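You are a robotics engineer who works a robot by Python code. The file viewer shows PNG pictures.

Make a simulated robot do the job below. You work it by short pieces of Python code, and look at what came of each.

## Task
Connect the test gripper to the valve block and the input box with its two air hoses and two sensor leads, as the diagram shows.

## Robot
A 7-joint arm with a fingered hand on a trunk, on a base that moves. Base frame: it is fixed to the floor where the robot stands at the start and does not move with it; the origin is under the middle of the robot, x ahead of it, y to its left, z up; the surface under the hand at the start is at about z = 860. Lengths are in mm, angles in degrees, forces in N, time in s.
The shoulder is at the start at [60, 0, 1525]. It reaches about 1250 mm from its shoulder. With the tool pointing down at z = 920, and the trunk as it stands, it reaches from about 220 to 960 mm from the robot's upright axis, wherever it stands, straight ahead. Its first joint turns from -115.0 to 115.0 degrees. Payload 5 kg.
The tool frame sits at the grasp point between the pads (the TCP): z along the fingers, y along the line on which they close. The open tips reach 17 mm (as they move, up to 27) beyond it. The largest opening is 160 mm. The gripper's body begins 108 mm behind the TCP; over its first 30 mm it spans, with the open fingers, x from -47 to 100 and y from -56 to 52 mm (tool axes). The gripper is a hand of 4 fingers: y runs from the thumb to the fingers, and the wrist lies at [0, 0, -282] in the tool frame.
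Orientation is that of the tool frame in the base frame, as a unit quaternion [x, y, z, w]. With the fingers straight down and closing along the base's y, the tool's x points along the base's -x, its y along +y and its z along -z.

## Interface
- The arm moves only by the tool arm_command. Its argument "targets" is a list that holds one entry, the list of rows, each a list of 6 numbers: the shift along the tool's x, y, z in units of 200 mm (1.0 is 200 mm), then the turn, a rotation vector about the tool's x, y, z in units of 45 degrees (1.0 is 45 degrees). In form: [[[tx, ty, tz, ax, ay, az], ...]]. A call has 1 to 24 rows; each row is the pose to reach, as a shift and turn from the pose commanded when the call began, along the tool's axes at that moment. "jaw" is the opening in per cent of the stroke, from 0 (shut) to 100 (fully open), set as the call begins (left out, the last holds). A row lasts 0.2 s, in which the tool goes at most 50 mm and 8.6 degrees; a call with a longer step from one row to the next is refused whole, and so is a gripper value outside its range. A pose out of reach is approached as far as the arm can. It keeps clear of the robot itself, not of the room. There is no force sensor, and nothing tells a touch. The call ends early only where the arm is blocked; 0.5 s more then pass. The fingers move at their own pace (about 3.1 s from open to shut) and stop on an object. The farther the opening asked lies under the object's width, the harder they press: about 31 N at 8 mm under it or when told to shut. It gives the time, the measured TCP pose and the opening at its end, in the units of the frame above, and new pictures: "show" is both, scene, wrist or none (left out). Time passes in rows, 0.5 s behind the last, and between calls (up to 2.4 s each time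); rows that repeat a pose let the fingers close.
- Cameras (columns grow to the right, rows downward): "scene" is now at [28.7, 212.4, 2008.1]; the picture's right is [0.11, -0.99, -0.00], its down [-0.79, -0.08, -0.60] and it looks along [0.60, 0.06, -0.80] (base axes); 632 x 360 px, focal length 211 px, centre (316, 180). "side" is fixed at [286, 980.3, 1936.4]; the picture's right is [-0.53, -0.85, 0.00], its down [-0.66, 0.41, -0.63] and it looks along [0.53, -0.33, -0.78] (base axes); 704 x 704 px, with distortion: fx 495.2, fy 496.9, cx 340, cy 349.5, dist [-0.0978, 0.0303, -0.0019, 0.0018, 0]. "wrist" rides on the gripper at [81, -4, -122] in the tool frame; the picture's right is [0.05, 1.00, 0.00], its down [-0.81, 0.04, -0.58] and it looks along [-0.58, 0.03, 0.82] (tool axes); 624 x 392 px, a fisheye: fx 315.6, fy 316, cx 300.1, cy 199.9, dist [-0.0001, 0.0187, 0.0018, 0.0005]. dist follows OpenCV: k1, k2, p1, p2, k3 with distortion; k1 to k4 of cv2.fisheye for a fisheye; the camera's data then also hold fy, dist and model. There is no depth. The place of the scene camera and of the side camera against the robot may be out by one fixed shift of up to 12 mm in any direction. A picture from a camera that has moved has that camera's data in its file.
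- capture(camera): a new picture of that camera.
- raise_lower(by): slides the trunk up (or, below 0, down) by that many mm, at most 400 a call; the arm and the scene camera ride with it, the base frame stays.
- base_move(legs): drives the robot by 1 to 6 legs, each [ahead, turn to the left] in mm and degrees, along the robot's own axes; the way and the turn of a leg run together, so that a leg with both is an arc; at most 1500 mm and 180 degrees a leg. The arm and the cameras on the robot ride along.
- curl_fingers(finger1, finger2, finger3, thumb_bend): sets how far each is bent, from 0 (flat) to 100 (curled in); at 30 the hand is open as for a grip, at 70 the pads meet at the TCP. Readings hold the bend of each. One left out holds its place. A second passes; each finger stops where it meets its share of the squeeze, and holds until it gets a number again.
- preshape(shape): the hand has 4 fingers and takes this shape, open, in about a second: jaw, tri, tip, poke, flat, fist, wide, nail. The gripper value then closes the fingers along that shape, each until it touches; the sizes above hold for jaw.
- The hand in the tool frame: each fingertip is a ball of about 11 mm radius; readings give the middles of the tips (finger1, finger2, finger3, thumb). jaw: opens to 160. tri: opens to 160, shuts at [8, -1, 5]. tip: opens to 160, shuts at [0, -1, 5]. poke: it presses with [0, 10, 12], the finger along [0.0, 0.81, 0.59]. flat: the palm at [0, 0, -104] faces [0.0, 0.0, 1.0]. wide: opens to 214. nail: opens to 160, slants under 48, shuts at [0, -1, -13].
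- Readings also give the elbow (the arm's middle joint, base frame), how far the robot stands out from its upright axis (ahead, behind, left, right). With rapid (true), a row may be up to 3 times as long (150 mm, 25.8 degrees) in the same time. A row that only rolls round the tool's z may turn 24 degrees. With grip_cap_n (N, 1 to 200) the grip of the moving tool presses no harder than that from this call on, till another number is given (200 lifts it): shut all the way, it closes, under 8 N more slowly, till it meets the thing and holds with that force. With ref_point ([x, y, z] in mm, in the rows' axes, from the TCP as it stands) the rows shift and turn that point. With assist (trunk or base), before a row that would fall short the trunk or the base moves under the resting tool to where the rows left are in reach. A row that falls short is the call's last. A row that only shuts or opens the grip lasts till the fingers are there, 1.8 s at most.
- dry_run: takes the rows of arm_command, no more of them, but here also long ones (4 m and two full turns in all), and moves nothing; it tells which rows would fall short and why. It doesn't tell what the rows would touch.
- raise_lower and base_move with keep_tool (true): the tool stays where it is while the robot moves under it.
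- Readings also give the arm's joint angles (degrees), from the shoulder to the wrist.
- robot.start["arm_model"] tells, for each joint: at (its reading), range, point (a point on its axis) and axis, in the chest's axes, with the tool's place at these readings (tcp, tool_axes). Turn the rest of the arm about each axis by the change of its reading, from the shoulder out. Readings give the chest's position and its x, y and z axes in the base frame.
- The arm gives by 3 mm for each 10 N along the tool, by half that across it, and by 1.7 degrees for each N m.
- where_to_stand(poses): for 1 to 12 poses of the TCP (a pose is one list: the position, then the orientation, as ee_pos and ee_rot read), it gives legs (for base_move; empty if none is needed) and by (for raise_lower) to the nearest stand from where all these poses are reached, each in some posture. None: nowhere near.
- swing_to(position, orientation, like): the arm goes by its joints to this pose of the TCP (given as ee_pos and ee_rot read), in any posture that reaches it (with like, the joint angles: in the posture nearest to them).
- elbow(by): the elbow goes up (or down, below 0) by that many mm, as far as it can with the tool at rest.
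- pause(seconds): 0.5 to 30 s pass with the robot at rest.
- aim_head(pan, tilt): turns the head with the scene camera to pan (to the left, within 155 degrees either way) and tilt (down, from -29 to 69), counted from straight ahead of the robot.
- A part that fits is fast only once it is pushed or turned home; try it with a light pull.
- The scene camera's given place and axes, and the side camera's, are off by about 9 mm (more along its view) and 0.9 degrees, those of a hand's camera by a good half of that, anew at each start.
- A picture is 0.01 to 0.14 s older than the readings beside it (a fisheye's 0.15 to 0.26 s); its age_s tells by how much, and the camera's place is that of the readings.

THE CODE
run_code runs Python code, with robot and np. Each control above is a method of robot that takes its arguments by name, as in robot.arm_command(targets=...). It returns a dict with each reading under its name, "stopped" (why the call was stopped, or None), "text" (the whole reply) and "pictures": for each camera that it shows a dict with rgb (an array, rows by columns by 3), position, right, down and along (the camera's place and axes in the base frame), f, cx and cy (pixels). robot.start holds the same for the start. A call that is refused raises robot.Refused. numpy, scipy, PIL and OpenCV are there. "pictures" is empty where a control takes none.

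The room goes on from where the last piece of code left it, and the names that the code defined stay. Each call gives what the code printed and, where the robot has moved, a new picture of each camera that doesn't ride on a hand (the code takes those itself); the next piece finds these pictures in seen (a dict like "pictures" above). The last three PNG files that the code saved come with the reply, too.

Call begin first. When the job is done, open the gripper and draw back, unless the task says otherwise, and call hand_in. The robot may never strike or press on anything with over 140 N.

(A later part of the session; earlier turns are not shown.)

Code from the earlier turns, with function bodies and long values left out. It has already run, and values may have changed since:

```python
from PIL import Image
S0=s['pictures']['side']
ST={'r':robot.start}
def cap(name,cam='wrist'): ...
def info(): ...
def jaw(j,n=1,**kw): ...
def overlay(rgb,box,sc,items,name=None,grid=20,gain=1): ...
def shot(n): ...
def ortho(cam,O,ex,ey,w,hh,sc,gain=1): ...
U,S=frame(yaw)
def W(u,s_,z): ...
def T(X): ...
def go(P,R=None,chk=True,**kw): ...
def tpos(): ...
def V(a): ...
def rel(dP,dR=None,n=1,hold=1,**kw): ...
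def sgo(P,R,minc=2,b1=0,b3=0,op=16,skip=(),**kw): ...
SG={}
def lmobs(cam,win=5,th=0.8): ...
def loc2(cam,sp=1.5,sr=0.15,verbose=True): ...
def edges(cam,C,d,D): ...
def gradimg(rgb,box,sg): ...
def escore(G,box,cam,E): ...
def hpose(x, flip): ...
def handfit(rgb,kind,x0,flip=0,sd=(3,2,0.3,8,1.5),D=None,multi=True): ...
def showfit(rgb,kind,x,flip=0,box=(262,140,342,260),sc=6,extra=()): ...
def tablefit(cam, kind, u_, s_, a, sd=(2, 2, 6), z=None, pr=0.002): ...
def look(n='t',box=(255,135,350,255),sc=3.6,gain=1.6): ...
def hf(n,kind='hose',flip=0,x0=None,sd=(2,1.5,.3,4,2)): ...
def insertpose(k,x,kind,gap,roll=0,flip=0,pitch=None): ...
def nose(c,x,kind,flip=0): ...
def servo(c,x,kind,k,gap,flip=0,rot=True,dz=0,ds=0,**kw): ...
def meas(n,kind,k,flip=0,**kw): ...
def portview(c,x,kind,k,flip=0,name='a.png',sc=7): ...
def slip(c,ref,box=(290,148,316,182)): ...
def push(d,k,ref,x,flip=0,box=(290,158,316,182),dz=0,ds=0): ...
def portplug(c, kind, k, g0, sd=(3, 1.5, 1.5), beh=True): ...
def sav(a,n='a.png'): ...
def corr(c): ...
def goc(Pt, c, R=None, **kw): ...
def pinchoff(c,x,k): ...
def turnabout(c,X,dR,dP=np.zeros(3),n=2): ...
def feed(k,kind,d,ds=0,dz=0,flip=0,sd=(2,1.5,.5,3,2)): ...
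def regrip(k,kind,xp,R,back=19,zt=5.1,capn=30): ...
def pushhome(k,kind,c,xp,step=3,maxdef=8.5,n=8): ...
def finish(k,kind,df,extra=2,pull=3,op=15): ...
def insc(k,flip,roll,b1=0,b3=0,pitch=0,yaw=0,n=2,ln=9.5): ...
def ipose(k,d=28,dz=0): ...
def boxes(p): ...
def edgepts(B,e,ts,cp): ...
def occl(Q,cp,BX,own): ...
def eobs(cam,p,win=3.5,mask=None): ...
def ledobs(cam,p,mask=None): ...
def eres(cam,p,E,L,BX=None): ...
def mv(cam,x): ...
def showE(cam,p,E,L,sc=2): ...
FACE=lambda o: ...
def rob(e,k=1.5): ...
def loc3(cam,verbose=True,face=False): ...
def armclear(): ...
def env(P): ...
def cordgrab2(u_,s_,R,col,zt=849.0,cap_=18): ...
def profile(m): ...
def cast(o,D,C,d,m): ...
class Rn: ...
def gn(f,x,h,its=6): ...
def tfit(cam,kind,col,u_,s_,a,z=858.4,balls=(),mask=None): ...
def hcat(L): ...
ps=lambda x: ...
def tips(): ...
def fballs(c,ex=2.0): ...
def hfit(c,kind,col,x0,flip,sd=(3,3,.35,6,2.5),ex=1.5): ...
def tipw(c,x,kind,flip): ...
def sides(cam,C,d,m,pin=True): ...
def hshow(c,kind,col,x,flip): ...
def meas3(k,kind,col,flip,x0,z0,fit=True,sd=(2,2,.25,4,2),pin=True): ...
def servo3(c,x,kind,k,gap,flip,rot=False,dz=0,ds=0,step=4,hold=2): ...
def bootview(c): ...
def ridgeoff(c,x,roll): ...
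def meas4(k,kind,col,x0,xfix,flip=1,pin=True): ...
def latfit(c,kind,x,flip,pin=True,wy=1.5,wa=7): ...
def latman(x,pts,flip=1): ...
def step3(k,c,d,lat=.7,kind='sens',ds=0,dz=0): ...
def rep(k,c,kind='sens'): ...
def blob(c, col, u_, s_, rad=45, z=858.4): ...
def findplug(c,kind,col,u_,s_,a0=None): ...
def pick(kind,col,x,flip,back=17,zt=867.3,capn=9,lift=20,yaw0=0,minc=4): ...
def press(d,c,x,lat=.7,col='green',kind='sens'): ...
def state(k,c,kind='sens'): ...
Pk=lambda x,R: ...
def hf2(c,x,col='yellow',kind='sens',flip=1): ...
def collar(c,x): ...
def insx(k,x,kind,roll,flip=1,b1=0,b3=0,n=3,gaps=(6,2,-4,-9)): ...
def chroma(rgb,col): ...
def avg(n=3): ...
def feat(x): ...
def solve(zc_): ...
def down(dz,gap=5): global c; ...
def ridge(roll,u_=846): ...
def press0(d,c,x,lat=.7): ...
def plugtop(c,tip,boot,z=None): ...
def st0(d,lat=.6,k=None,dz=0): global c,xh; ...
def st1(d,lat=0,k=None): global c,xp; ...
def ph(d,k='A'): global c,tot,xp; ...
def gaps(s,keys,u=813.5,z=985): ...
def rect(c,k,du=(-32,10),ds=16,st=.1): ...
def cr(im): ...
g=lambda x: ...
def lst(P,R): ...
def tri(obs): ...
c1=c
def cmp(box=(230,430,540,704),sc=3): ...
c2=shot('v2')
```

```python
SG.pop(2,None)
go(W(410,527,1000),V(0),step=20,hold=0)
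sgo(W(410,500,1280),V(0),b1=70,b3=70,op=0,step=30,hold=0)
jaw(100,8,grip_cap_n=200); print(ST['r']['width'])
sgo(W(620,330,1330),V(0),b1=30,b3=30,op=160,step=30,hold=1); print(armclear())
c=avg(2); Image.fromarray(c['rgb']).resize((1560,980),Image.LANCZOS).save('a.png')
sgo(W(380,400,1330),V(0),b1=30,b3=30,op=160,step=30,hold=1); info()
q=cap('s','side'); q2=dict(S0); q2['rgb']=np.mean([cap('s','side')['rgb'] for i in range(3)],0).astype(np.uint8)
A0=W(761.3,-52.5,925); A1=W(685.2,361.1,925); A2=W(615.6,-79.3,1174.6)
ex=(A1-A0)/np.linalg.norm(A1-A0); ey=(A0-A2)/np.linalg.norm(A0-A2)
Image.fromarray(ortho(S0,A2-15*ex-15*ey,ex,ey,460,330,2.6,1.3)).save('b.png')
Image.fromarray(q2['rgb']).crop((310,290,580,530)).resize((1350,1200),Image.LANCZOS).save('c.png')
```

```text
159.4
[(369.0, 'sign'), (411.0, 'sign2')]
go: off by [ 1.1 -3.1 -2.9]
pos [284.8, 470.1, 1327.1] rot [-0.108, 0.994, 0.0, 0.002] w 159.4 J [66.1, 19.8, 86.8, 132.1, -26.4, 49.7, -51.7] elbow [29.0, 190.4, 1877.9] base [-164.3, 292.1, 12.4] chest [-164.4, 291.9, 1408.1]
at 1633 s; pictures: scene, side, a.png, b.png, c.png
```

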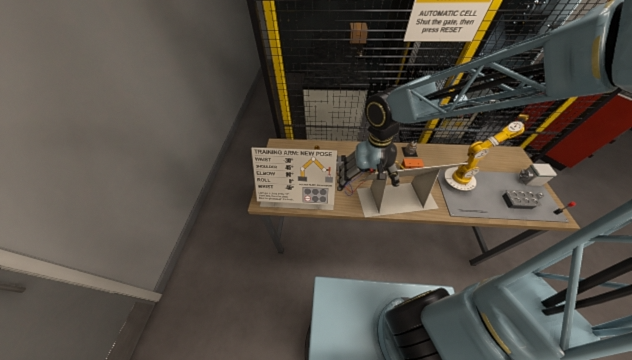

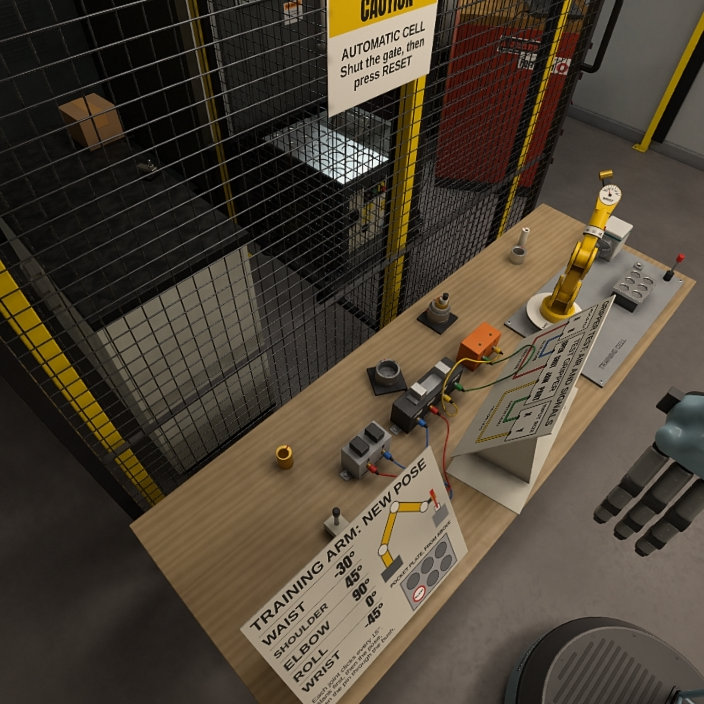

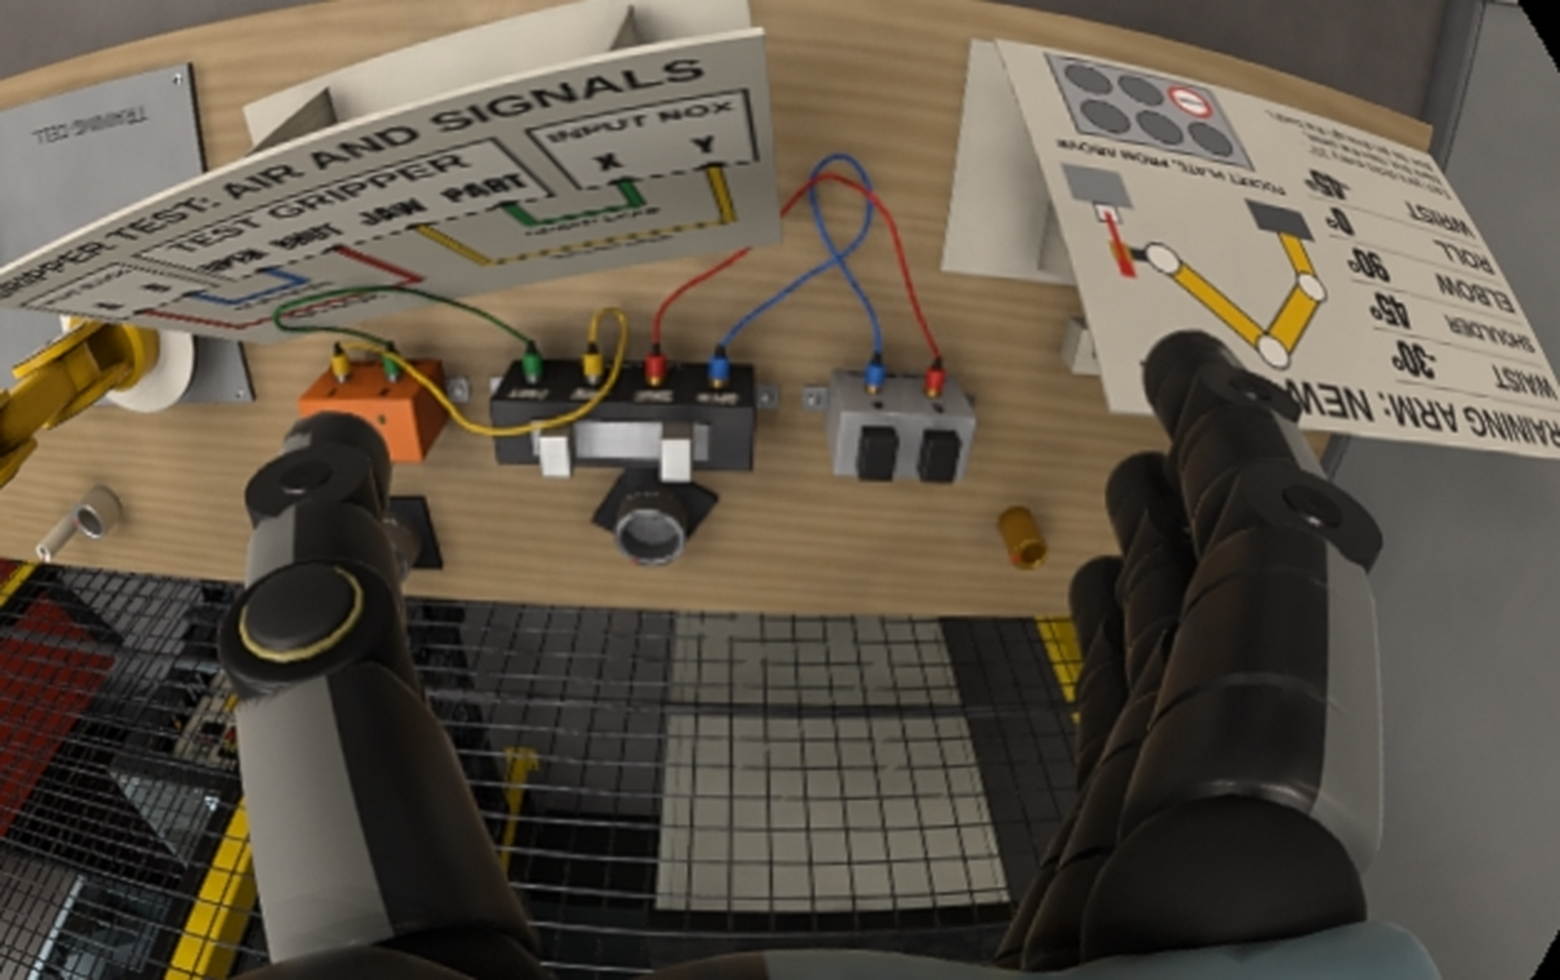

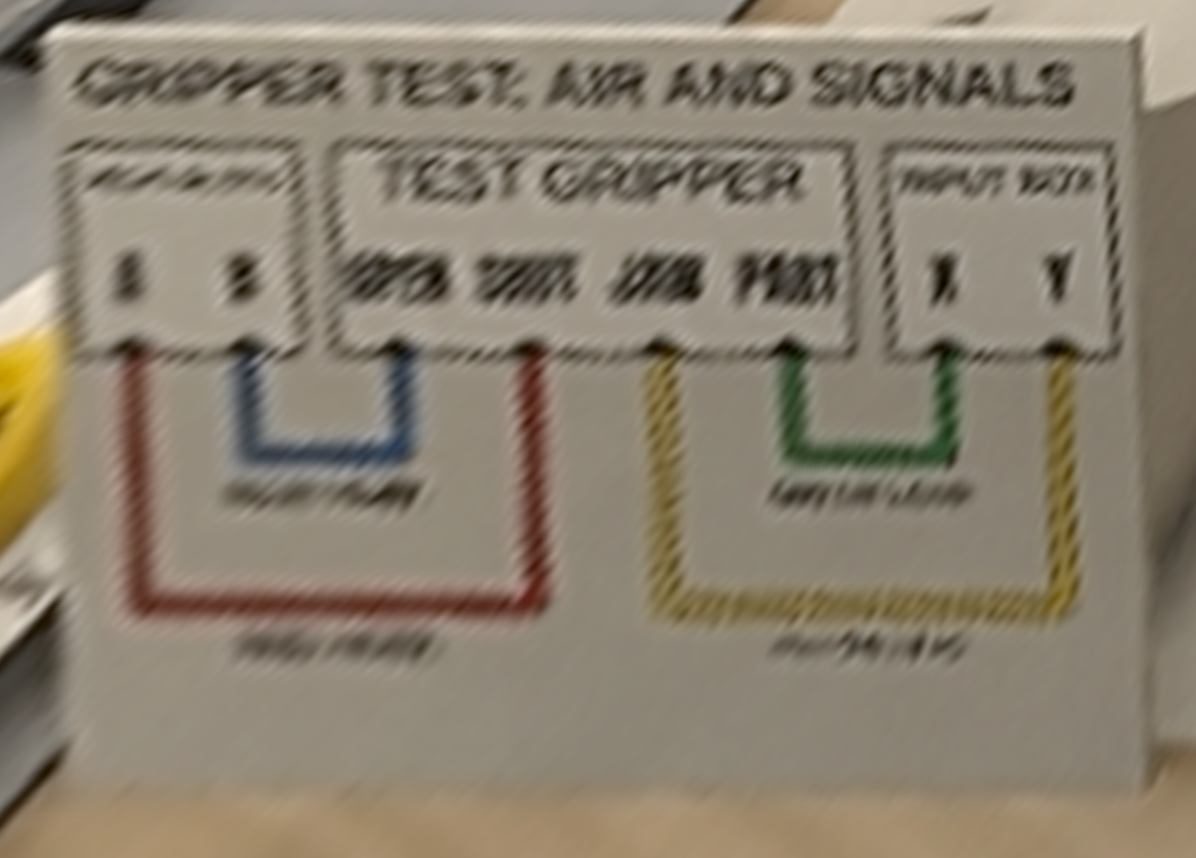

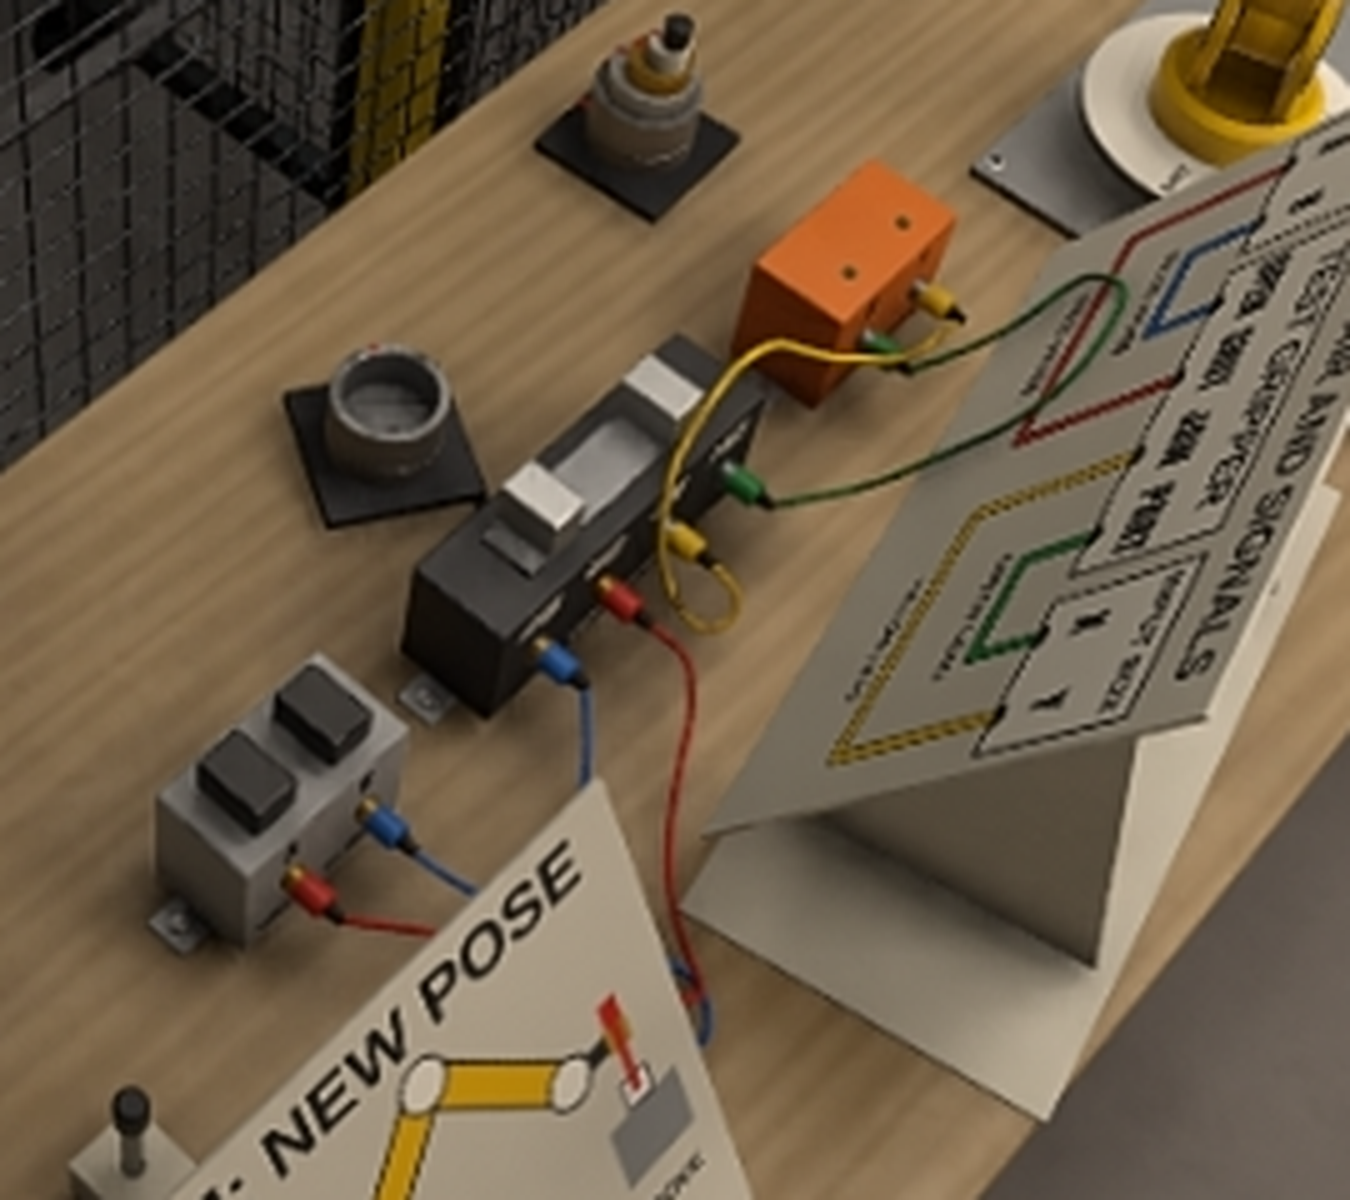

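Request:
hand_in()

```text
Handed in.
```

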